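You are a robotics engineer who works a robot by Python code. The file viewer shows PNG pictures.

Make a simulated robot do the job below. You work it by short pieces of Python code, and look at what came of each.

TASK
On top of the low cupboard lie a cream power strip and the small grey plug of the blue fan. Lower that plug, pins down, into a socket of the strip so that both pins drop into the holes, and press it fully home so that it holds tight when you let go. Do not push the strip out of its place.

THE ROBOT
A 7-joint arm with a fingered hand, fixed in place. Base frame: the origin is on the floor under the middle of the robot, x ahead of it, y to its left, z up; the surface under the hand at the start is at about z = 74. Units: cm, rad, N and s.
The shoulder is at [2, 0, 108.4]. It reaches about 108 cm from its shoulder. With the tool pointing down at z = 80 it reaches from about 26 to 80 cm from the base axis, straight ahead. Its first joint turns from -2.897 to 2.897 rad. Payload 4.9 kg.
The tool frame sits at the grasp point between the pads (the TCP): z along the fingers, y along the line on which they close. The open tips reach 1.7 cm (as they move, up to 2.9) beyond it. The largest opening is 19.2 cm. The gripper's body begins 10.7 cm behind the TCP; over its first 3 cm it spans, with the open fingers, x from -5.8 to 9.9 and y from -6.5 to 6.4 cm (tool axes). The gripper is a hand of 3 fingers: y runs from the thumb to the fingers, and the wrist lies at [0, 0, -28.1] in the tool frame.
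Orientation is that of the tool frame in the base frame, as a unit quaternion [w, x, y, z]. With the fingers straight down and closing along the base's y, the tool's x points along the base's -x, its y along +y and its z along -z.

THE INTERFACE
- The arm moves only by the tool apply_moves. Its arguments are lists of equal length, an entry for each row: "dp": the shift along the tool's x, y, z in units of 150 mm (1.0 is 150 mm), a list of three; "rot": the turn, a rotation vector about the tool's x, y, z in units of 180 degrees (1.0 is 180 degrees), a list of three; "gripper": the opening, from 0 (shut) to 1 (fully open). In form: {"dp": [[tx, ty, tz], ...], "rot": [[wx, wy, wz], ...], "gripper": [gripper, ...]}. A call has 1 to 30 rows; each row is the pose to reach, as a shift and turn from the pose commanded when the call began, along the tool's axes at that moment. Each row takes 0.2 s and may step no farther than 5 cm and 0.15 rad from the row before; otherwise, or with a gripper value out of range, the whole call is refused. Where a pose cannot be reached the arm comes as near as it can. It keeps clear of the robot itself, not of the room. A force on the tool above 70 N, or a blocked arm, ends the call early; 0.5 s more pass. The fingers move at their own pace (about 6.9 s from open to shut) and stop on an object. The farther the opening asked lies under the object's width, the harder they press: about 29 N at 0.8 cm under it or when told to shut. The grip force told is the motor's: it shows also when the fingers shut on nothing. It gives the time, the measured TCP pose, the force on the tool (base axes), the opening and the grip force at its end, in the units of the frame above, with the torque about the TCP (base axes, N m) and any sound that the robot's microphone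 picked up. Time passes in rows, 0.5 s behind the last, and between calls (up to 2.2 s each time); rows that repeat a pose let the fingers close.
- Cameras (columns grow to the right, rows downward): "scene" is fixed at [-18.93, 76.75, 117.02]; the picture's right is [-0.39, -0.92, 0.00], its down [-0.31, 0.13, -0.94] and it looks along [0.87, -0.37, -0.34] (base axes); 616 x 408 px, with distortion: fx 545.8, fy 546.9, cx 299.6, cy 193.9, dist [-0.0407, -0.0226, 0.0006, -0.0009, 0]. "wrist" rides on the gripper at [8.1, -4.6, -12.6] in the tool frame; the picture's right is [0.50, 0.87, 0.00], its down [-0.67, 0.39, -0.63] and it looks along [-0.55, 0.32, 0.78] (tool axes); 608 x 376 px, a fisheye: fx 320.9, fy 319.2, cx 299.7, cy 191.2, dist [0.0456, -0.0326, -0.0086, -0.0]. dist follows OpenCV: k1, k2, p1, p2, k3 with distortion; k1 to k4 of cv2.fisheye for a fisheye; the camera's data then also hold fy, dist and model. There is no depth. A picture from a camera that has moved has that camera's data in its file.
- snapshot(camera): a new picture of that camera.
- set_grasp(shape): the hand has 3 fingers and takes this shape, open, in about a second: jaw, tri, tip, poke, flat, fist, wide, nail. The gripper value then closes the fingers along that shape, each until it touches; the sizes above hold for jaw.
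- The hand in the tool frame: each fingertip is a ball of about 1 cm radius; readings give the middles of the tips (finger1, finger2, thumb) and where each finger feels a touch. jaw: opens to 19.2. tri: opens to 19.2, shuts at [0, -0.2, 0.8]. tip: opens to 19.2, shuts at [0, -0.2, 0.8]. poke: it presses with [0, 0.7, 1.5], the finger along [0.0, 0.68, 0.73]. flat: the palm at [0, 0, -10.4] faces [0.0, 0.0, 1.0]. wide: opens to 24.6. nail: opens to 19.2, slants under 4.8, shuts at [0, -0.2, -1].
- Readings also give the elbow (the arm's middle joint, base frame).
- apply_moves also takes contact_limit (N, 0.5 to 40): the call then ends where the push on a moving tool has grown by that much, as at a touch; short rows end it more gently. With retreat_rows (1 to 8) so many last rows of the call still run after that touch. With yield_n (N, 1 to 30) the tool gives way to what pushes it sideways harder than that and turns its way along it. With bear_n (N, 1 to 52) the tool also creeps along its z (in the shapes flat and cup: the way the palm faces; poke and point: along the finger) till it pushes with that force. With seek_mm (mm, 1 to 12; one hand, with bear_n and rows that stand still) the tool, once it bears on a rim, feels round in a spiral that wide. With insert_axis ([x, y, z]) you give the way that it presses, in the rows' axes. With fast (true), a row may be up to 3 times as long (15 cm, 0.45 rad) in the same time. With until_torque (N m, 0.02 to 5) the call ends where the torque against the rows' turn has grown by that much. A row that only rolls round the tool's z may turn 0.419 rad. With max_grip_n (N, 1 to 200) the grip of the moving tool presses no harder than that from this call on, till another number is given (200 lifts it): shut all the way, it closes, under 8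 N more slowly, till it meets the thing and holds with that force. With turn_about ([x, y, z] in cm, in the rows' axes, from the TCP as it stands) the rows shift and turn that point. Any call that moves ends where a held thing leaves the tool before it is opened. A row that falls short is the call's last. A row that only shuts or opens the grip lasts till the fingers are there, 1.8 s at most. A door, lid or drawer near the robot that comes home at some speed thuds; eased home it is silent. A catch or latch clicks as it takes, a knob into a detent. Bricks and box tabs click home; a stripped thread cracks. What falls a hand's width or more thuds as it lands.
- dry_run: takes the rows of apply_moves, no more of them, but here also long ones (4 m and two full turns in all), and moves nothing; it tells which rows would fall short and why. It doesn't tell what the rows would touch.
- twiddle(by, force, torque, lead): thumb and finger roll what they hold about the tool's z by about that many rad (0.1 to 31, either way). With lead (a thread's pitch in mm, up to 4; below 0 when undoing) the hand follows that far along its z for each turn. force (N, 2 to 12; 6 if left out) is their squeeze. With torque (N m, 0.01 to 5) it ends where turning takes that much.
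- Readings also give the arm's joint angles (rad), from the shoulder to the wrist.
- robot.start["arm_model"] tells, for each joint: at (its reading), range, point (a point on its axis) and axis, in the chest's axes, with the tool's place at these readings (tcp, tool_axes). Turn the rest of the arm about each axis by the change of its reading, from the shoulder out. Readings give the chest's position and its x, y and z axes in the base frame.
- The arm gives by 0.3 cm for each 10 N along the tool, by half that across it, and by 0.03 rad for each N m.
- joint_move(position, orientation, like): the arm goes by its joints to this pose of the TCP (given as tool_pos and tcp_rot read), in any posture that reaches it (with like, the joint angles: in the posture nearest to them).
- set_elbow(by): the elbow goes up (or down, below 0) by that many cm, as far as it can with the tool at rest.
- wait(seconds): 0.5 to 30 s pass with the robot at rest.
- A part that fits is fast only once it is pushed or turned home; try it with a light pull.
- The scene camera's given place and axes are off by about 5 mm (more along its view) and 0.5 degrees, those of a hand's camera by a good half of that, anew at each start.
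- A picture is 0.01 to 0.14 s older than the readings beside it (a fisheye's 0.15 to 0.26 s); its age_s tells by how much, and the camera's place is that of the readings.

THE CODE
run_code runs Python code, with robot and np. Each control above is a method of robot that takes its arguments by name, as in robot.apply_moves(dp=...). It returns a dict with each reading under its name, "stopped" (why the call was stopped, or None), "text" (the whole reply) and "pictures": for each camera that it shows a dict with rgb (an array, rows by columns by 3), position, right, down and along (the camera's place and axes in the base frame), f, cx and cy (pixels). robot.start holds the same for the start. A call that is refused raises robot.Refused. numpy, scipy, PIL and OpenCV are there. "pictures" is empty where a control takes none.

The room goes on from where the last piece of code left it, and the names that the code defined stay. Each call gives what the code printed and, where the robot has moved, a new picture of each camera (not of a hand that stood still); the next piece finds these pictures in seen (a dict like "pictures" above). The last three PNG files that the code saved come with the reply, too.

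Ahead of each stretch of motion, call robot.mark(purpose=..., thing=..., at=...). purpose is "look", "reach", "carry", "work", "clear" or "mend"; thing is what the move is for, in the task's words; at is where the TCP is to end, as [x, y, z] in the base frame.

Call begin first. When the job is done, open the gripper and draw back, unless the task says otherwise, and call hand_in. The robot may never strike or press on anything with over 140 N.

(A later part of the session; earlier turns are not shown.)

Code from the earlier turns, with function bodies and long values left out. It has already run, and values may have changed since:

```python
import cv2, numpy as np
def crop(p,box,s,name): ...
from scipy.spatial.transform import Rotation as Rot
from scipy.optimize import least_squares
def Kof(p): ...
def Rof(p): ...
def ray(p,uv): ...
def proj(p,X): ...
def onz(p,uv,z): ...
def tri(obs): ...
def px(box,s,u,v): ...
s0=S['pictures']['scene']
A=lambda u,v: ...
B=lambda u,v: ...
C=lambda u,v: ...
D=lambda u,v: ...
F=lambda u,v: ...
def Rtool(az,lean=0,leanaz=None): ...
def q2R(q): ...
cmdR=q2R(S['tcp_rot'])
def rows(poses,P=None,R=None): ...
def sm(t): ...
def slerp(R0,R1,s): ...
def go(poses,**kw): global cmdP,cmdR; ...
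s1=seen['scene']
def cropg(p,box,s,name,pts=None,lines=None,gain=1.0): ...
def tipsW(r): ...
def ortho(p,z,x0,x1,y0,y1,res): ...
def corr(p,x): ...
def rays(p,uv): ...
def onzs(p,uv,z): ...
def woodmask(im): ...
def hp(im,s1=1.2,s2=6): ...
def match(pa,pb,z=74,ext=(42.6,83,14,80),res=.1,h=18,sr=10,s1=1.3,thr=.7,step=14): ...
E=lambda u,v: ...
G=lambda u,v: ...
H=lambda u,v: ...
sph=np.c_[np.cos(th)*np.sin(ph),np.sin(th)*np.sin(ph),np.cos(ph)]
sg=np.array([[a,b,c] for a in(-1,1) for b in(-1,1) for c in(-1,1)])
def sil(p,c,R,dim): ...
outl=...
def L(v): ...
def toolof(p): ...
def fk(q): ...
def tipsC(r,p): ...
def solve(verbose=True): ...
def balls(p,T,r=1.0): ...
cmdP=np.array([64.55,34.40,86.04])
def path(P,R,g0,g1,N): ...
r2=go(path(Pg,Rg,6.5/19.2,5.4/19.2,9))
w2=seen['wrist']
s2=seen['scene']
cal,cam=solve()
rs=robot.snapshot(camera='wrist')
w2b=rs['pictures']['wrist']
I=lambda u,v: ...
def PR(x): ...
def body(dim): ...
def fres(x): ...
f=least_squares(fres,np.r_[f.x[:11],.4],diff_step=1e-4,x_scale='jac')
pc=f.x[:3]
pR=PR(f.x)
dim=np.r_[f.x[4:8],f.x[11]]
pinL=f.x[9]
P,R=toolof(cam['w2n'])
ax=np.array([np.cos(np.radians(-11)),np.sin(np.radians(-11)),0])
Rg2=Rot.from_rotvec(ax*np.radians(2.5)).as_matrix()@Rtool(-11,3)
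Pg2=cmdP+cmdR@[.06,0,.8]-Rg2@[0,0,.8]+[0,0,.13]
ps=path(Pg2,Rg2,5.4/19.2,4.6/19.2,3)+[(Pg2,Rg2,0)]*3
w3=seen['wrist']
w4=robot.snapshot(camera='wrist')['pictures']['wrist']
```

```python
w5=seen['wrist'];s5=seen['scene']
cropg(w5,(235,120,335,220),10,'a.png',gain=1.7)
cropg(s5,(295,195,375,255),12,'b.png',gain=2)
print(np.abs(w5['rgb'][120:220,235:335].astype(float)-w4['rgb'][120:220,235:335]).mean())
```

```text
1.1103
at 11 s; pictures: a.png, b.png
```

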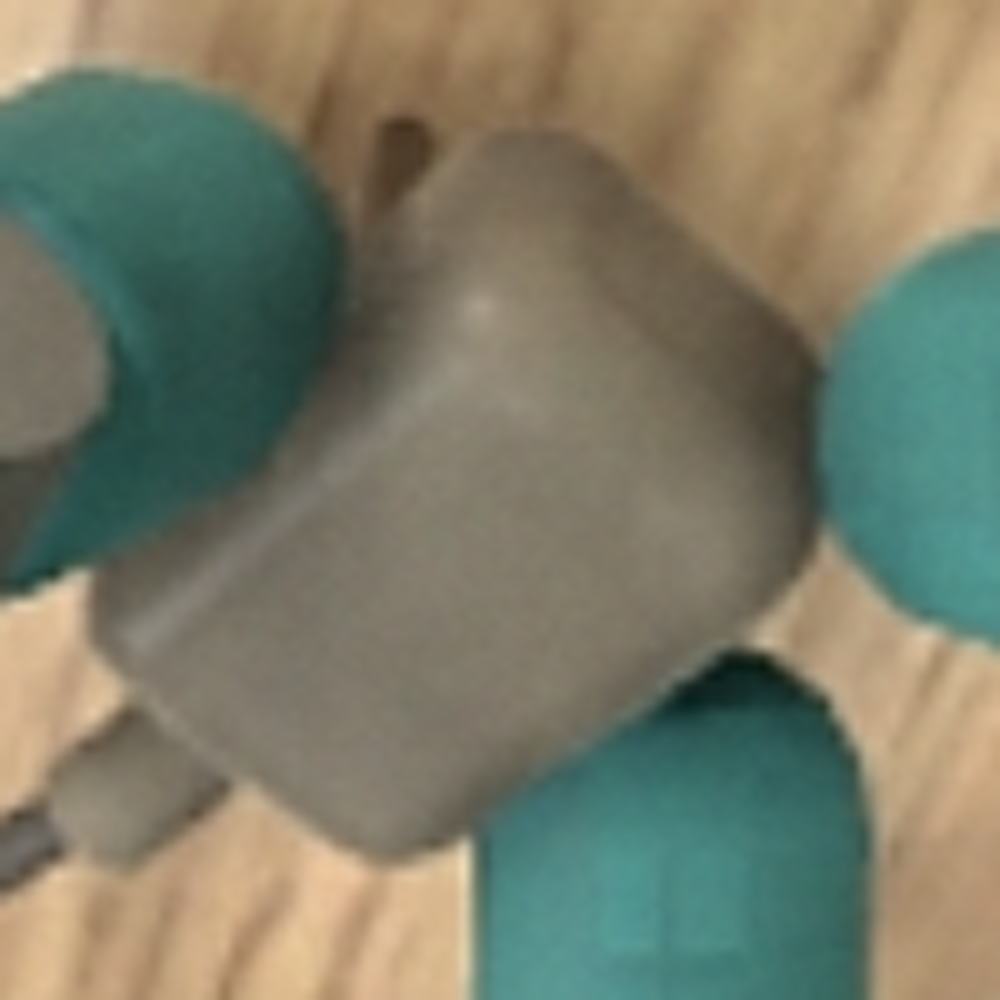

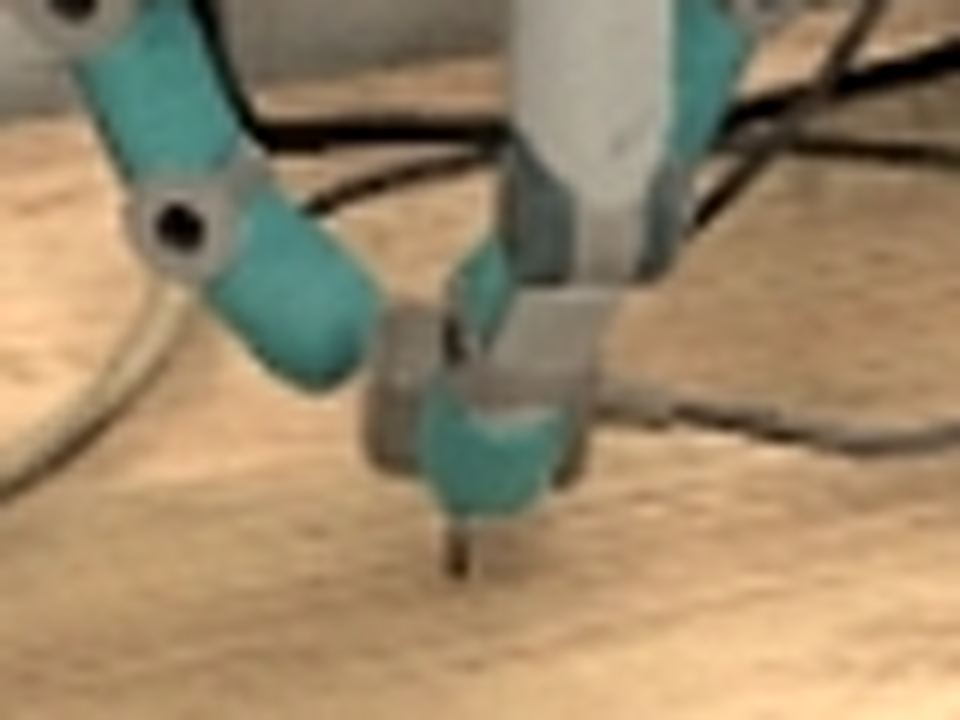

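```python
J=lambda u,v:px((235,120),10,u,v)
def fitplug(wp,ol,pin_w=None,extra=(),x0=None):
    wc=corr(wp,cal[:6]);P,R=toolof(wp)
    base=np.array([[0,1,0],[1,0,0],[0,0,-1.]])
    def pose(x): return P+R@x[:3],R@Rot.from_rotvec(x[3:6]).as_matrix()@base
    def res(x):
        c,Q=pose(x);_,eq=sil(wc,c,Q,dim);out=[(np.array(ol)@eq[:,:2].T+eq[:,2]).max(1)]
        if pin_w is not None: out.append(2*(proj(wc,c+Q@[-.95,0,-pinL])[0]-pin_w))
        for cm,loc,uv in extra: out.append(2*(proj(wc if cm=='w' else cam['s'],c+Q@loc)[0]-uv))
        return np.concatenate(out)
    g=least_squares(res,[-.3,-.7,1.2,0.01,0.01,.3] if x0 is None else x0,diff_step=1e-3,x_scale='jac')
    c,Q=pose(g.x)
    print('in tool',g.x[:3],np.degrees(g.x[3:]),'rms',g.fun.std(),'sd',np.sqrt(np.diag(np.linalg.inv(g.jac.T@g.jac)))*.35)
    print('world c',c,'pin az',np.degrees(np.arctan2(Q[1,0],Q[0,0])),'up',Q[:,2],'pins',c+Q@[-.95,0,-pinL],c+Q@[.95,0,-pinL])
    return g.x,c,Q
Xs,_=tri([(cam['s'],A(548,378)),(cam['w0'],C(357,366)),(cam['w1'],E(240,855)),(cam['w2'],I(185,950))]);sleeve=pR.T@(Xs-pc);print('sleeve',sleeve,_)
ol5=[J(*u) for u in [(500,128),(545,128),(595,148),(660,208),(730,275),(795,335),(815,560),(780,607),(700,662),(600,732),(500,803),(440,845),(390,863),(330,843),(260,795),(120,685),(90,630),(420,187),(460,150)]]
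x5,c5,Q5=fitplug(w5,ol5,J(405,140),extra=[('s',np.array([-.95,0,-pinL]),px((295,195),12,458,570)),('s',sleeve,px((295,195),12,672,412))])
cropg(w5,(235,120,335,220),8,'a.png',gain=1.7,lines=L(sil(corr(w5,cal[:6]),c5,Q5,dim)[0]))
def blob(p,uv,r=3):
    g=p['rgb'].astype(float).mean(2);u,v=int(round(uv[0])),int(round(uv[1]));a=g[v-r:v+r+1,u-r:u+r+1]
    w=np.clip(np.median(a)-a-6,0,None);yy,xx=np.mgrid[-r:r+1,-r:r+1];return (u+(w*xx).sum()/w.sum(),v+(w*yy).sum()/w.sum())
hs=[np.mean([blob(s,B(*uv)) for s in(s0,s1,s2,s5)],0) for uv in [(676,255),(615,237),(540,355),(476,336),(388,468),(322,445)]]
HW=onzs(cam['s'],hs,76.65);print(HW)
for i in(0,2,4): d=HW[i+1]-HW[i];print(np.linalg.norm(d),np.degrees(np.arctan2(d[1],d[0])))
d=HW[4]+HW[5]-HW[0]-HW[1];print(np.linalg.norm(d)/4,np.degrees(np.arctan2(d[1],d[0]))-90)
```

```text
sleeve [-0.111 -3.036  0.268] [0.11, 0.11, 0.07, 0.01]
in tool [-0.474 -0.759  1.099] [-4.579  2.505 15.99 ] rms 0.4115881128611193 sd [0.014 0.011 0.022 0.005 0.006 0.008]
world c [64.562 33.941 76.801] pin az -27.579297335221565 up [-0.149 -0.048  0.988] pins [64.137 34.51  73.959] [65.811 33.636 74.169]
[[52.559 58.911 76.65 ]
 [54.126 60.08  76.65 ]
 [49.123 63.201 76.65 ]
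 [50.593 64.409 76.65 ]
 [45.598 67.498 76.65 ]
 [47.121 68.697 76.65 ]]
1.9544417669068286 36.73717873199189
1.902841119488619 39.408344988327755
1.9382669795056813 38.22007116977331
5.540166166846097 39.06739323506696
at 11 s; pictures: a.png
```

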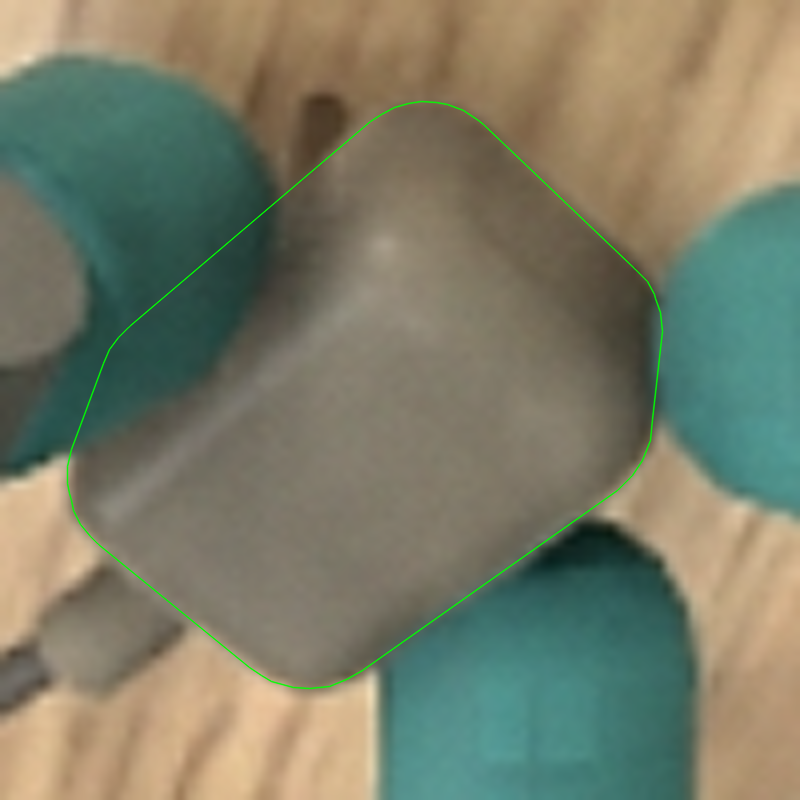

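```python
base=np.array([[0,1,0],[1,0,0],[0,0,-1.]])
def toolfor(x,c,Q):
    R=Q@(Rot.from_rotvec(x[3:6]).as_matrix()@base).T; return np.array(c)-R@x[:3],R
Hc=(HW[0]+HW[1])/2;Qs=Rot.from_rotvec([0,0,np.radians(38.9)]).as_matrix()
for dz in(5,3,1.1):
    Pt,Rt=toolfor(x5,Hc+[0,0,dz],Qs);W=Pt-28.1*Rt[:,2]
    print(dz,Pt,np.linalg.norm(W-[2,0,108.4]),robot.dry_run(**rows([(cmdP+[0,0,6],cmdR,0),(Pt,Rt,0)]))['text'])
for lean in (0,-1,-2,-3):
    Pt=np.array([53.7,60,79.]);Rt=Rtool(50,lean);W=Pt-28.1*Rt[:,2]
    print(lean,np.linalg.norm(W-[2,0,108.4]),robot.dry_run(**rows([(cmdP+[0,0,6],cmdR,0),(Pt,Rt,0)]))['text'])
```

```text
5 [53.415 60.482 82.665] 81.71196565714887 would fall short: row 2 (row 2: the arm is stretched; short by 4.6 cm and 0.175 rad; no clear posture reaches the last pose from here; it does with the tool turned by [0.524, 0.087, -0.017] rad about the base axes)
fingertips at the last pose, as now bent (base frame): [[53.0, 62.4, 82.0], [55.1, 60.6, 82.2], [51.9, 58.3, 82.1]]
3 [53.415 60.482 80.665] 81.68138271608727 would fall short: row 2 (row 2: the arm is stretched; short by 4.4 cm and 0.175 rad; no clear posture reaches the last pose from here; it does with the tool turned by [0.209, -0.157, 0.0] rad about the base axes)
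fingertips at the last pose, as now bent (base frame): [[53.0, 62.4, 80.0], [55.1, 60.6, 80.2], [51.9, 58.3, 80.1]]
1.1 [53.415 60.482 78.765] 81.69768103028335 would fall short: row 2 (row 2: the arm is stretched; short by 4.6 cm and 0.175 rad; no clear posture reaches the last pose from here; it does with the tool turned by [0.524, 0.087, -0.017] rad about the base axes)
fingertips at the last pose, as now bent (base frame): [[53.0, 62.4, 78.1], [55.1, 60.6, 78.3], [51.9, 58.3, 78.2]]
0 79.21224652792016 every row is in reach
fingertips at the last pose, as now bent (base frame): [[53.4, 62.0, 78.5], [55.4, 60.0, 78.6], [52.0, 58.0, 78.2]]
-1 79.70262163430118 would fall short: row 2 (row 2: the arm is stretched; short by 0.9 cm and 0.035 rad; no clear posture reaches the last pose from here; it does with the tool turned by [0.192, -0.175, 0.0] rad about the base axes)
fingertips at the last pose, as now bent (base frame): [[53.4, 62.0, 78.5], [55.4, 60.0, 78.6], [52.0, 58.0, 78.2]]
-2 80.19298818265415 would fall short: row 2 (row 2: the arm is stretched; short by 1.8 cm and 0.07 rad; no clear posture reaches the last pose from here; it does with the tool turned by [0.192, -0.175, 0.0] rad about the base axes)
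fingertips at the last pose, as now bent (base frame): [[53.4, 62.0, 78.5], [55.4, 60.0, 78.6], [52.0, 58.0, 78.3]]
-3 80.68319832020082 would fall short: row 2 (row 2: the arm is stretched; short by 2.7 cm and 0.105 rad; no clear posture reaches the last pose from here; it does with the tool turned by [0.192, -0.175, 0.0] rad about the base axes)
fingertips at the last pose, as now bent (base frame): [[53.4, 62.0, 78.4], [55.4, 60.0, 78.5], [52.0, 58.0, 78.3]]
at 11 s; pictures: scene, wrist
```

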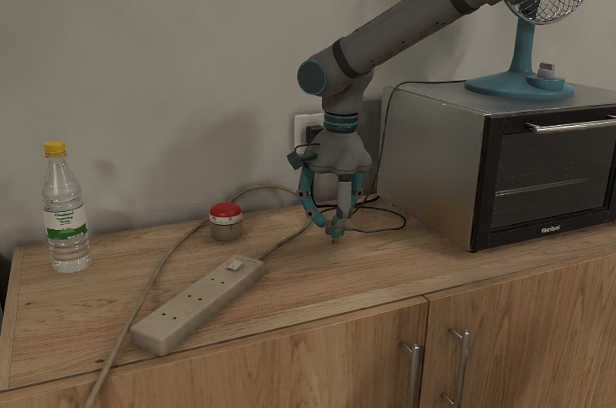

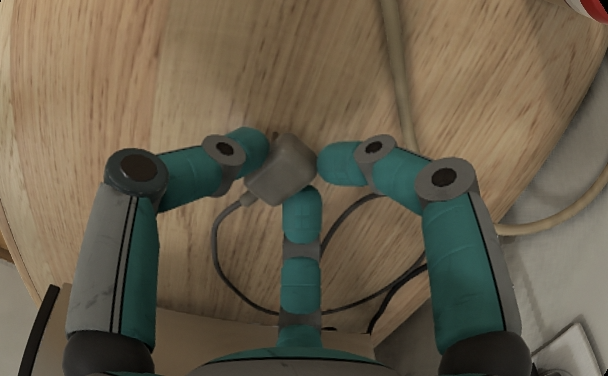

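```python
robot.mark(purpose='mend',thing='small grey plug',at=cmdP.tolist())
r6=go([(cmdP,cmdR,g/19.2) for g in (3.0,3.4,3.8,4.2,4.6,5.0)])
w6=robot.snapshot(camera='wrist')['pictures']['wrist'];s6=robot.snapshot(camera='scene')['pictures']['scene']
cropg(w6,(235,115,335,215),10,'a.png',gain=1.7)
cropg(s6,(295,195,375,255),12,'b.png',gain=2)
```

```text
t: 12.9
tool_pos: [65.43, 34.29, 77.84]
tcp_rot: [0.006, 0.772, 0.635, 0.033]
ft_force: [-0.1, -0.3, -0.5]
mean force: [0.01, -0.13, -0.07]
moment: [0.01, -0.02, 0.01]
opening: 4.82
grip_force: 0.0
shape: jaw
fingertips: [[2.92, 1.75, 0.81], [-2.98, 1.71, 0.73], [0.02, -3.51, 0.84]]
joint angles: [-0.593, 0.859, 0.267, 0.993, -0.007, 0.955, 0.792]
elbow: [28.08, 17.59, 124.34]
joints allow a turn about the tool's z of: [2.094, -3.665]
chest position: [0.06, 0.07, 108.33]
chest axes: [[1.0, -0.0004, -0.0001], [0.0004, 1.0, -0.0001], [0.0001, 0.0001, 1.0]]
at 13 s; pictures: scene, wrist, a.png, b.png
```

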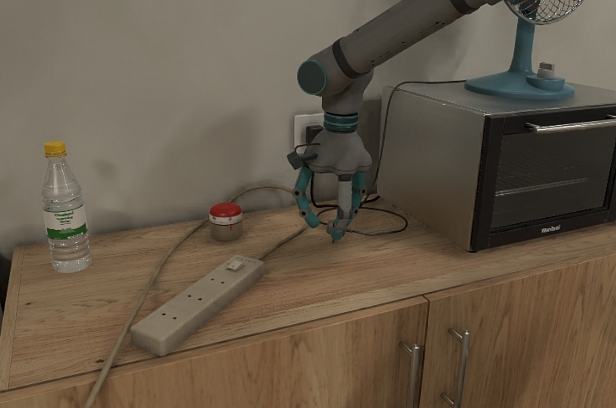

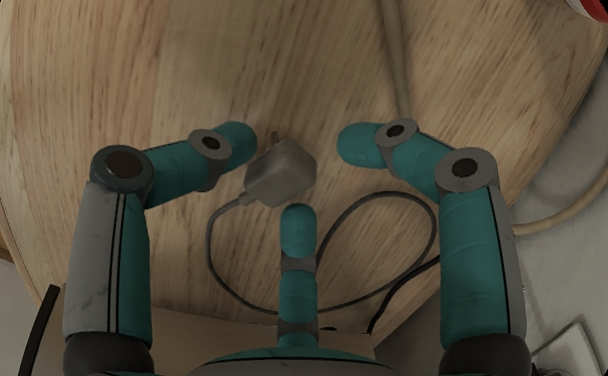

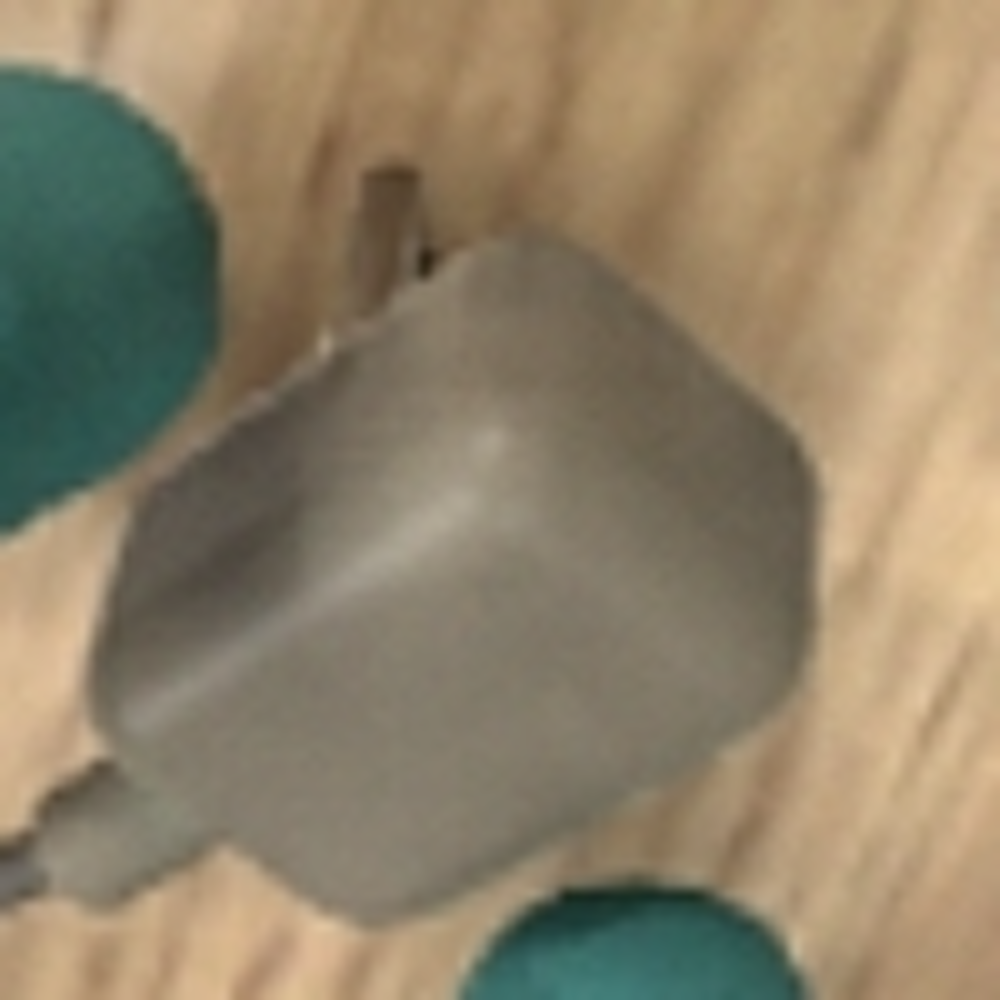

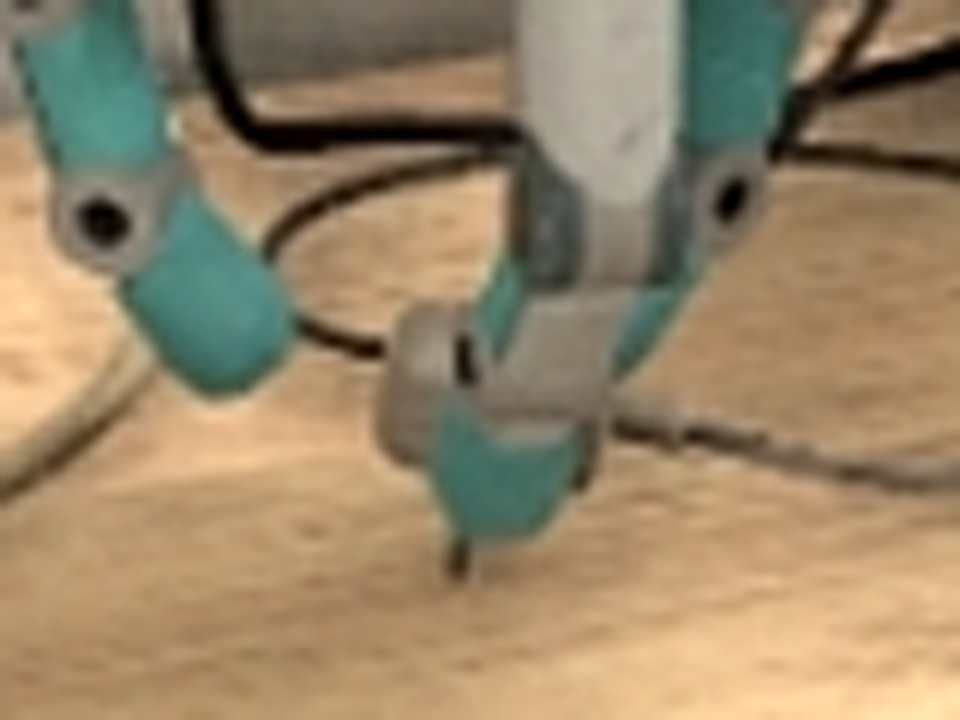

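```python
w7=seen['wrist'];s7=seen['scene']
print(np.abs(w7['rgb'][120:220,235:335].astype(float)-w6['rgb'][120:220,235:335]).mean())
K=lambda u,v:px((235,115),10,u,v)
ol6=[K(*u) for u in [(480,243),(530,228),(580,245),(650,305),(730,373),(800,435),(819,490),(817,600),(803,690),(750,733),(650,793),(550,850),(440,910),(375,928),(320,908),(250,862),(110,745),(88,680),(105,600),(130,510),(200,440),(290,375),(420,285)]]
x6,c6,Q6=fitplug(w6,ol6,K(389,188),extra=[('s',np.array([-.95,0,-pinL]),px((295,195),12,457,570)),('s',sleeve,px((295,195),12,682,432)),('w',sleeve,K(58,862))])
print('tilt about pin axis',np.degrees(np.arcsin(Q6[2,1])),'about cord axis',np.degrees(np.arcsin(Q6[2,0])))
wc=corr(w7,cal[:6])
cropg(w7,(235,115,335,215),8,'a.png',gain=1.7,lines=L(sil(wc,c6,Q6,dim)[0]),pts=proj(wc,[c6+Q6@[-.95,0,-pinL],c6+Q6@[.95,0,-pinL]]))
```

```text
7.244
in tool [-0.763 -0.622  1.186] [ 1.252  6.799 18.564] rms 0.6272571107480684 sd [0.013 0.009 0.02  0.005 0.005 0.004]
world c [64.643 33.632 76.709] pin az -29.54961670003417 up [-0.08  -0.151  0.985] pins [64.038 34.518 73.983] [65.691 33.581 73.974]
tilt about pin axis 9.81608557864677 about cord axis -0.2740507227157798
at 13 s; pictures: a.png
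```

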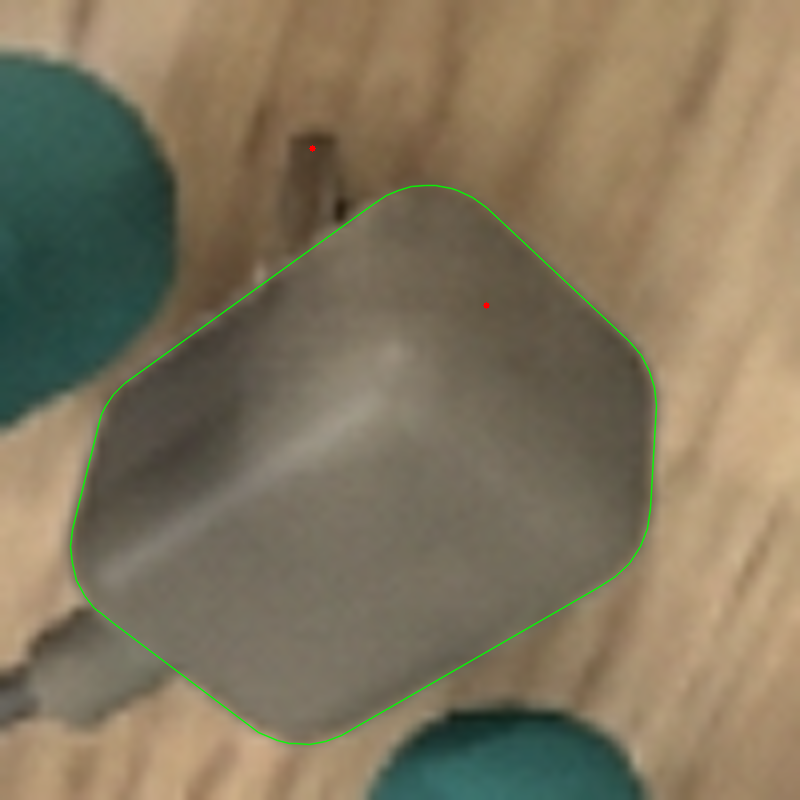

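```python
Rrel=Rtool(30,8,0)           # tool in the plug's frame
Rg3=Q6@Rrel
Pg3=c6+Q6@[0,.42,.36]-Rg3@[0,0,.72]
Pnow,Rnow=toolof(w6); off=cmdP-Pnow; print('cmd - camera frame',off,np.degrees(Rot.from_matrix(cmdR@Rnow.T).as_rotvec()))
cmdP=Pnow.copy();cmdR=Rnow.copy()
print(cmdP,Pg3)
robot.mark(purpose='mend',thing='small grey plug',at=Pg3.tolist())
ps=path(Pg3,Rg3,5/19.2,5/19.2,5)+[(Pg3,Rg3,0)]*3
r8=go(ps,max_grip_n=7)
w8=robot.snapshot(camera='wrist')['pictures']['wrist'];s8=robot.snapshot(camera='scene')['pictures']['scene']
cropg(w8,(235,115,335,215),10,'a.png',gain=1.7)
cropg(s8,(295,195,375,255),12,'b.png',gain=2)
```

```text
cmd - camera frame [-0.074  0.025 -0.079] [-0.016 -0.003  0.104]
[65.328 34.22  77.958] [64.674 33.88  77.838]
t: 16.0
tool_pos: [64.66, 33.99, 77.6]
tcp_rot: [0.041, 0.704, 0.702, 0.099]
ft_force: [-0.6, 1.0, 0.1]
mean force: [0.12, -0.01, 0.26]
moment: [-0.01, 0.02, 0.01]
opening: 2.58
grip_force: 5.1
shape: jaw
fingertips: [[1.86, 1.11, 0.6], [-2.11, 1.31, 0.79], [0.03, -2.16, 0.82]]
touch: [[1.2, 0.85, 0.91], [-1.84, 0.78, 0.75], [-0.31, -1.65, 0.83]]
joint angles: [-0.613, 0.686, 0.368, 1.187, -0.075, 0.689, 0.67]
elbow: [25.89, 16.66, 127.8]
joints allow a turn about the tool's z of: [2.269, -3.665]
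chest position: [0.06, 0.07, 108.33]
chest axes: [[1.0, -0.0004, -0.0001], [0.0004, 1.0, -0.0001], [0.0001, 0.0001, 1.0]]
at 16 s; pictures: scene, wrist, a.png, b.png
```

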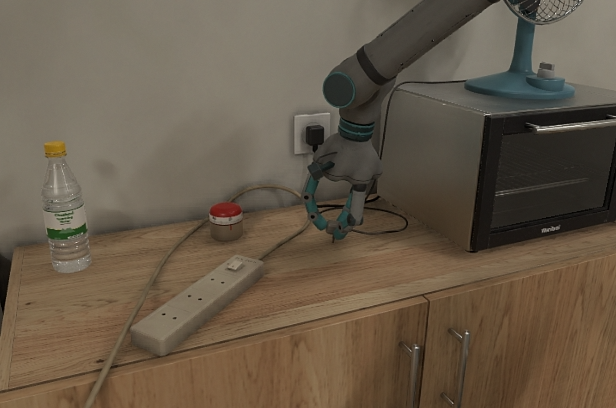

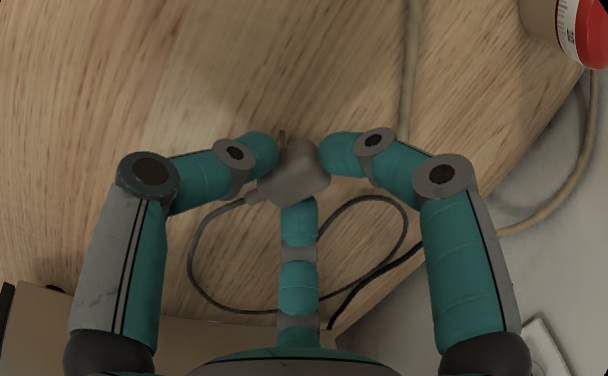

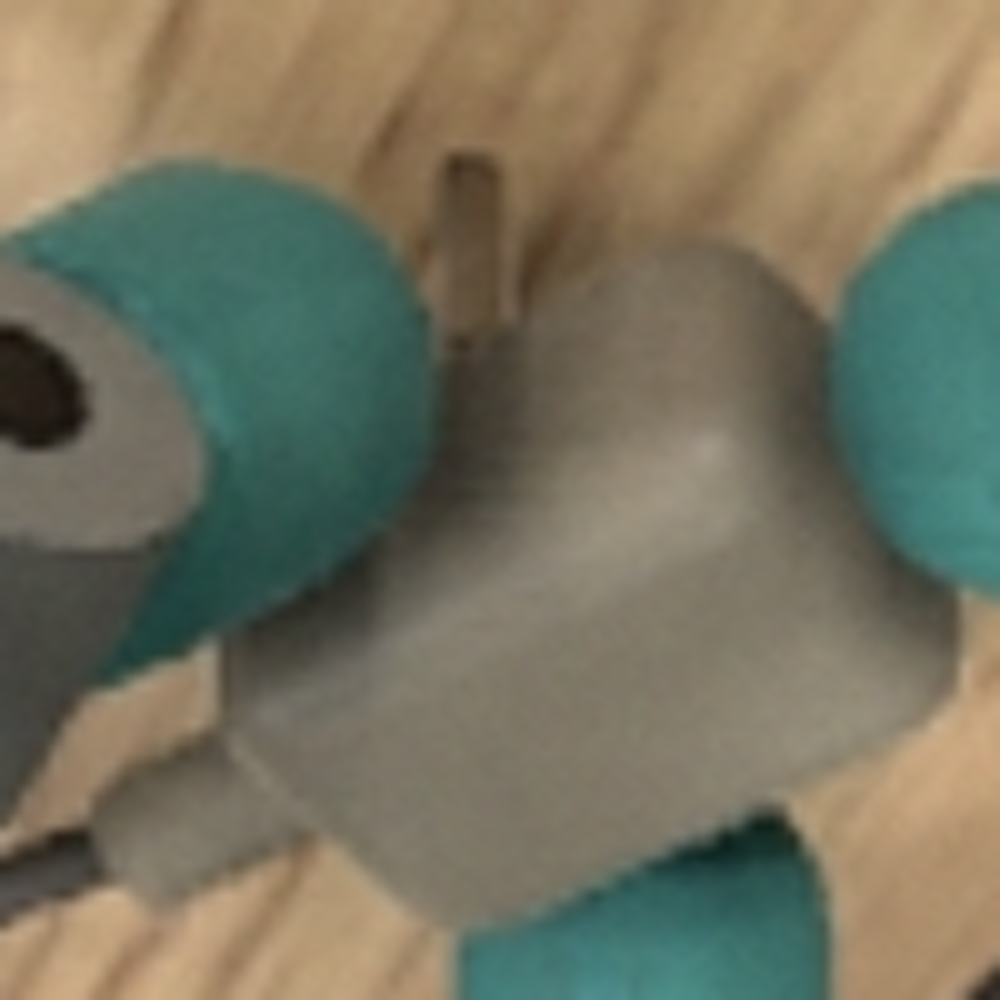

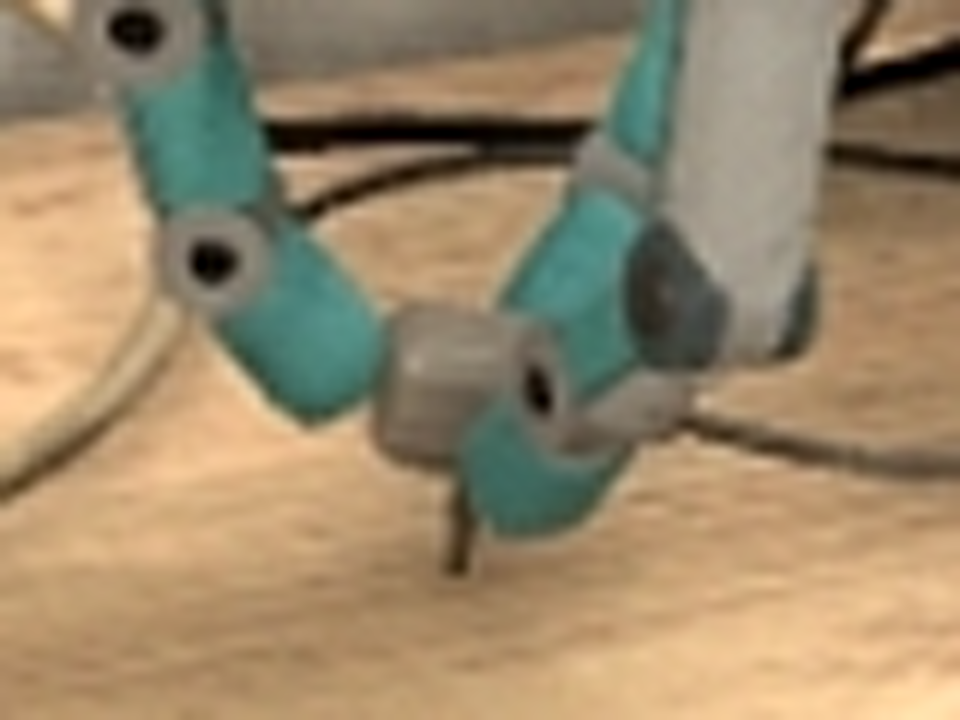

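```python
r9=go([(cmdP,cmdR,0)]*2,max_grip_n=20)
w9=robot.snapshot(camera='wrist')['pictures']['wrist'];s9=robot.snapshot(camera='scene')['pictures']['scene']
cropg(w9,(235,115,335,215),10,'a.png',gain=1.7)
cropg(s9,(295,195,375,255),12,'b.png',gain=2)
```

```text
t: 16.5
tool_pos: [64.66, 33.99, 77.61]
tcp_rot: [0.041, 0.704, 0.702, 0.099]
ft_force: [0.4, -0.2, -0.3]
mean force: [0.29, -0.14, 0.17]
moment: [0.01, 0.0, -0.02]
opening: 2.57
grip_force: 15.4
shape: jaw
fingertips: [[1.79, 1.08, 0.69], [-2.11, 1.31, 0.79], [0.03, -2.16, 0.82]]
touch: [[1.18, 0.7, 0.71], [-1.82, 0.65, 0.65], [-0.3, -1.52, 0.75]]
joint angles: [-0.613, 0.686, 0.368, 1.187, -0.075, 0.689, 0.67]
elbow: [25.89, 16.66, 127.8]
joints allow a turn about the tool's z of: [2.269, -3.665]
chest position: [0.06, 0.07, 108.33]
chest axes: [[1.0, -0.0004, -0.0001], [0.0004, 1.0, -0.0001], [0.0001, 0.0001, 1.0]]
at 17 s; pictures: scene, wrist, a.png, b.png
```

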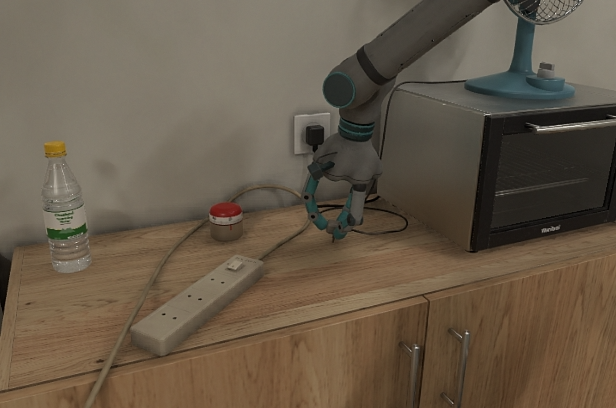

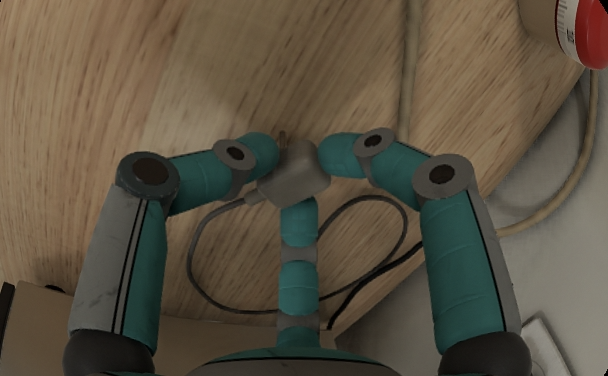

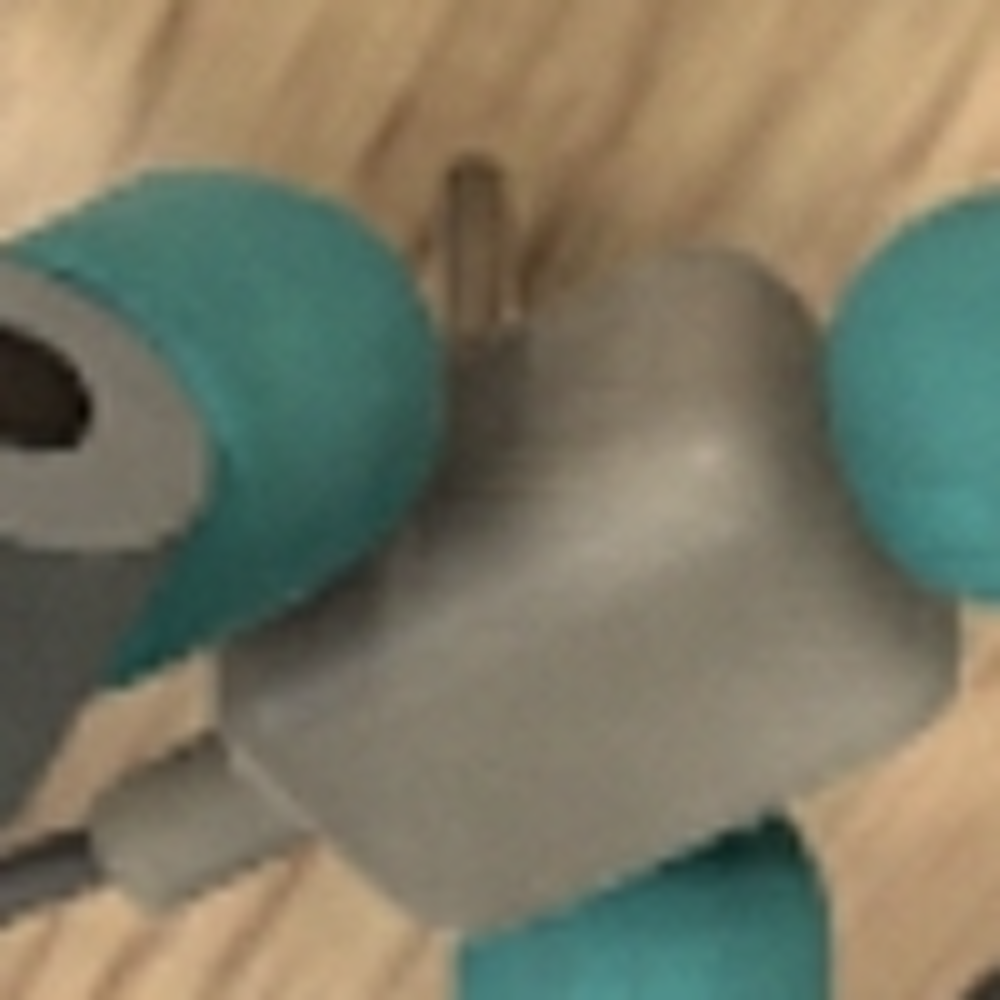

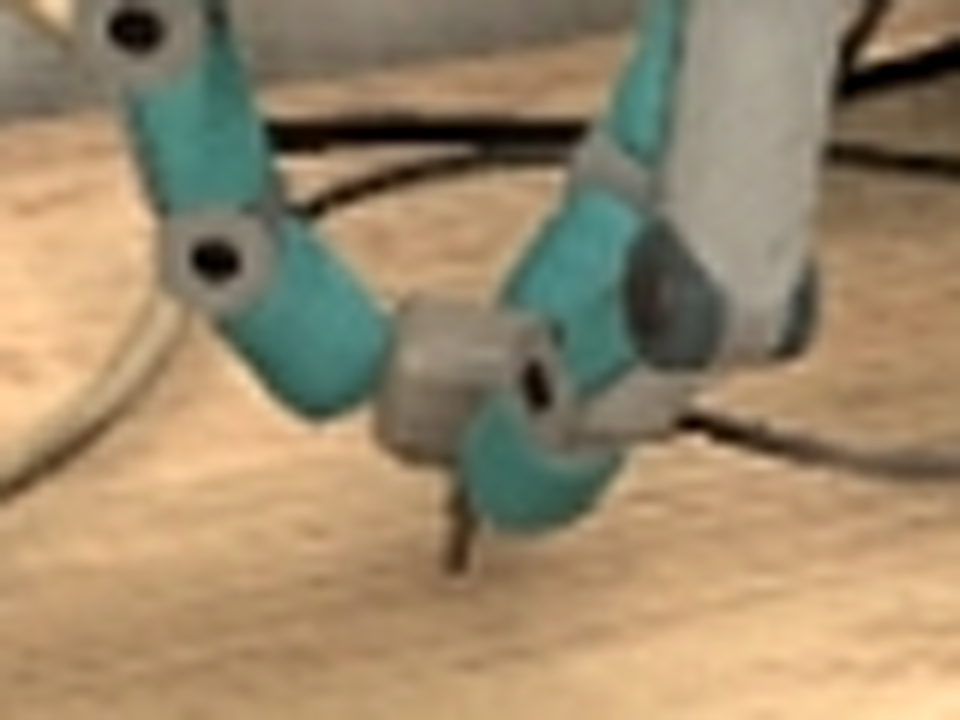

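```python
ol9=[K(*u) for u in [(650,257),(700,247),(750,260),(800,305),(960,630),(955,690),(920,732),(860,767),(790,800),(700,843),(600,887),(520,920),(450,932),(400,908),(350,868),(222,715),(218,670),(480,345)]]
x9,c9,Q9=fitplug(w9,ol9,K(474,176),extra=[('s',np.array([-.95,0,-pinL]),px((295,195),12,456,564)),('w',sleeve,K(108,858))],x0=[-.4,-.2,1,.1,.1,.5])
Hc=np.array([53.35,59.5,76.65])
for dz in(5,3,1.1):
    Pt,Rt=toolfor(x9,Hc+[0,0,dz],Qs);W=Pt-28.1*Rt[:,2]
    print(dz,Pt,np.linalg.norm(W-[2,0,108.4]),robot.dry_run(**rows([(cmdP+[0,0,6],cmdR,0),(Pt,Rt,0)]))['text'])
```

```text
in tool [-0.335 -0.072  0.986] [ 7.013  2.189 28.162] rms 0.43767421899273873 sd [0.017 0.011 0.025 0.006 0.006 0.006]
world c [64.753 33.623 76.723] pin az -27.888376053539414 up [-0.091 -0.149  0.985] pins [64.165 34.479 73.984] [65.844 33.59  74.005]
5 [52.969 59.625 82.613] 75.01998642391344 every row is in reach
fingertips at the last pose, as now bent (base frame): [[51.8, 61.5, 81.8], [55.4, 60.1, 82.0], [52.2, 57.7, 81.5]]
3 [52.969 59.625 80.613] 74.99099193581202 every row is in reach
fingertips at the last pose, as now bent (base frame): [[51.8, 61.5, 79.8], [55.4, 60.1, 80.0], [52.2, 57.7, 79.5]]
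1.1 [52.969 59.625 78.713] 75.01284459721712 every row is in reach
fingertips at the last pose, as now bent (base frame): [[51.7, 61.5, 77.9], [55.4, 60.1, 78.1], [52.2, 57.7, 77.6]]
at 17 s; pictures: scene, wrist
```

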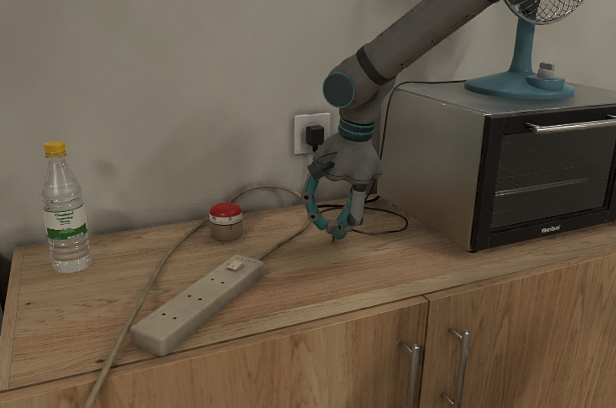

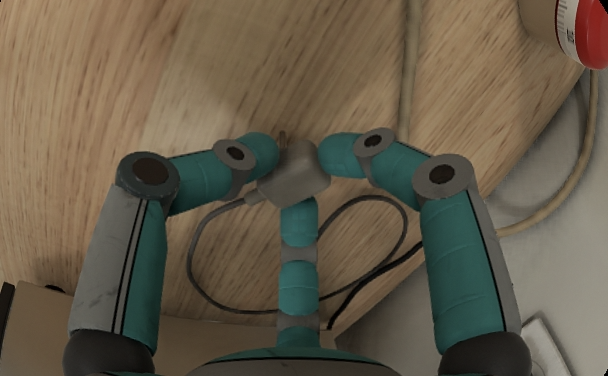

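```python
Pt,Rt=toolfor(x9,Hc+[0,0,5.0],Qs)
Pn,Rn=toolof(w9);print(cmdP-Pn,np.degrees(Rot.from_matrix(cmdR@Rn.T).as_rotvec()))
N=24;ps=[]
for i in range(1,N+1):
    t=i/N;s=sm((t-.08)/.85)
    p=cmdP+(Pt-cmdP)*s
    p[2]=cmdP[2]+(86-cmdP[2])*sm(t/.42)+(Pt[2]-86)*sm((t-.65)/.35)
    ps.append((p,slerp(cmdR,Rt,s),0))
robot.mark(purpose='carry',thing='small grey plug',at=Pt.tolist())
r10=go(ps)
```

```text
[0.047 0.005 0.11 ] [-0.09  -0.098 -0.002]
t: 21.7
tool_pos: [52.99, 59.57, 82.41]
tcp_rot: [0.041, 0.198, 0.978, 0.049]
ft_force: [-0.3, -0.2, -0.2]
moment: [-0.01, 0.0, -0.05]
opening: 2.66
grip_force: 14.0
shape: jaw
fingertips: [[1.79, 1.08, 0.69], [-2.11, 1.22, 0.76], [0.03, -2.16, 0.82]]
touch: [[1.22, 0.7, 0.76], [-1.85, 0.67, 0.76], [-0.34, -1.64, 0.83]]
joint angles: [-0.965, 1.019, 0.152, 0.759, -0.042, 1.087, -0.188]
elbow: [21.28, 27.58, 121.33]
joints allow a turn about the tool's z of: [3.142, -2.793]
chest position: [0.06, 0.07, 108.33]
chest axes: [[1.0, -0.0004, -0.0001], [0.0004, 1.0, -0.0001], [0.0001, 0.0001, 1.0]]
at 22 s; pictures: scene, wrist
```

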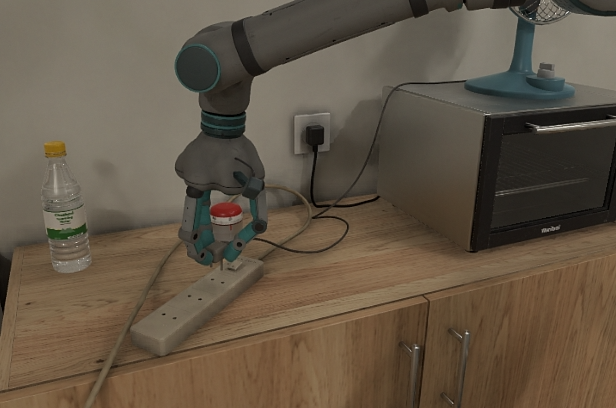

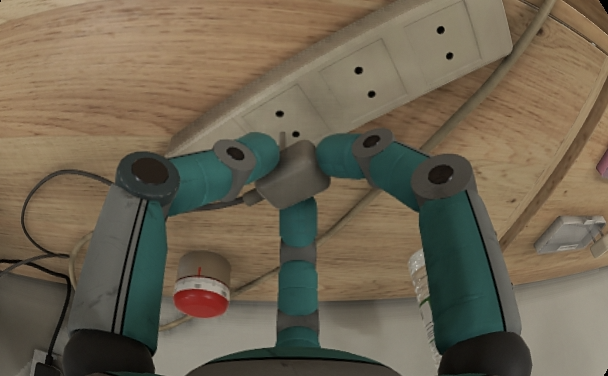

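```python
w10=seen['wrist'];s10=seen['scene']
def avg(c,n=4):
    ps=[robot.snapshot(camera=c)['pictures'][c] for _ in range(n)];q=dict(ps[-1]);q['rgb']=np.mean([p['rgb'] for p in ps],0);return q
w10a=avg('wrist');s10a=avg('scene')
cropg(w10a,(235,100,335,215),9,'a.png',gain=1.6)
cropg(s10a,(190,232,250,292),17,'b.png',gain=1.8)
hw=[blob(w10a,uv,6) for uv in [(279,114),(296,134),(359,70),(372,94),(441,30),(449,56)]];print(hw)
print(onzs(corr(w10,cal[:6]),hw,76.65))
```

```text
[(np.float64(279.25617614382384), np.float64(113.3926674073326)), (np.float64(295.52356830542817), np.float64(133.95486296256797)), (np.float64(358.16985405947645), np.float64(70.06536582208847)), (np.float64(371.1410240067984), np.float64(93.77308264287232)), (np.float64(440.1930617903354), np.float64(29.56999273831529)), (np.float64(449.11435798846503), np.float64(55.50498836385713))]
[[52.647 58.766 76.65 ]
 [54.149 59.975 76.65 ]
 [49.165 63.077 76.65 ]
 [50.634 64.271 76.65 ]
 [45.679 67.38  76.65 ]
 [47.15  68.565 76.65 ]]
at 22 s; pictures: a.png, b.png
```

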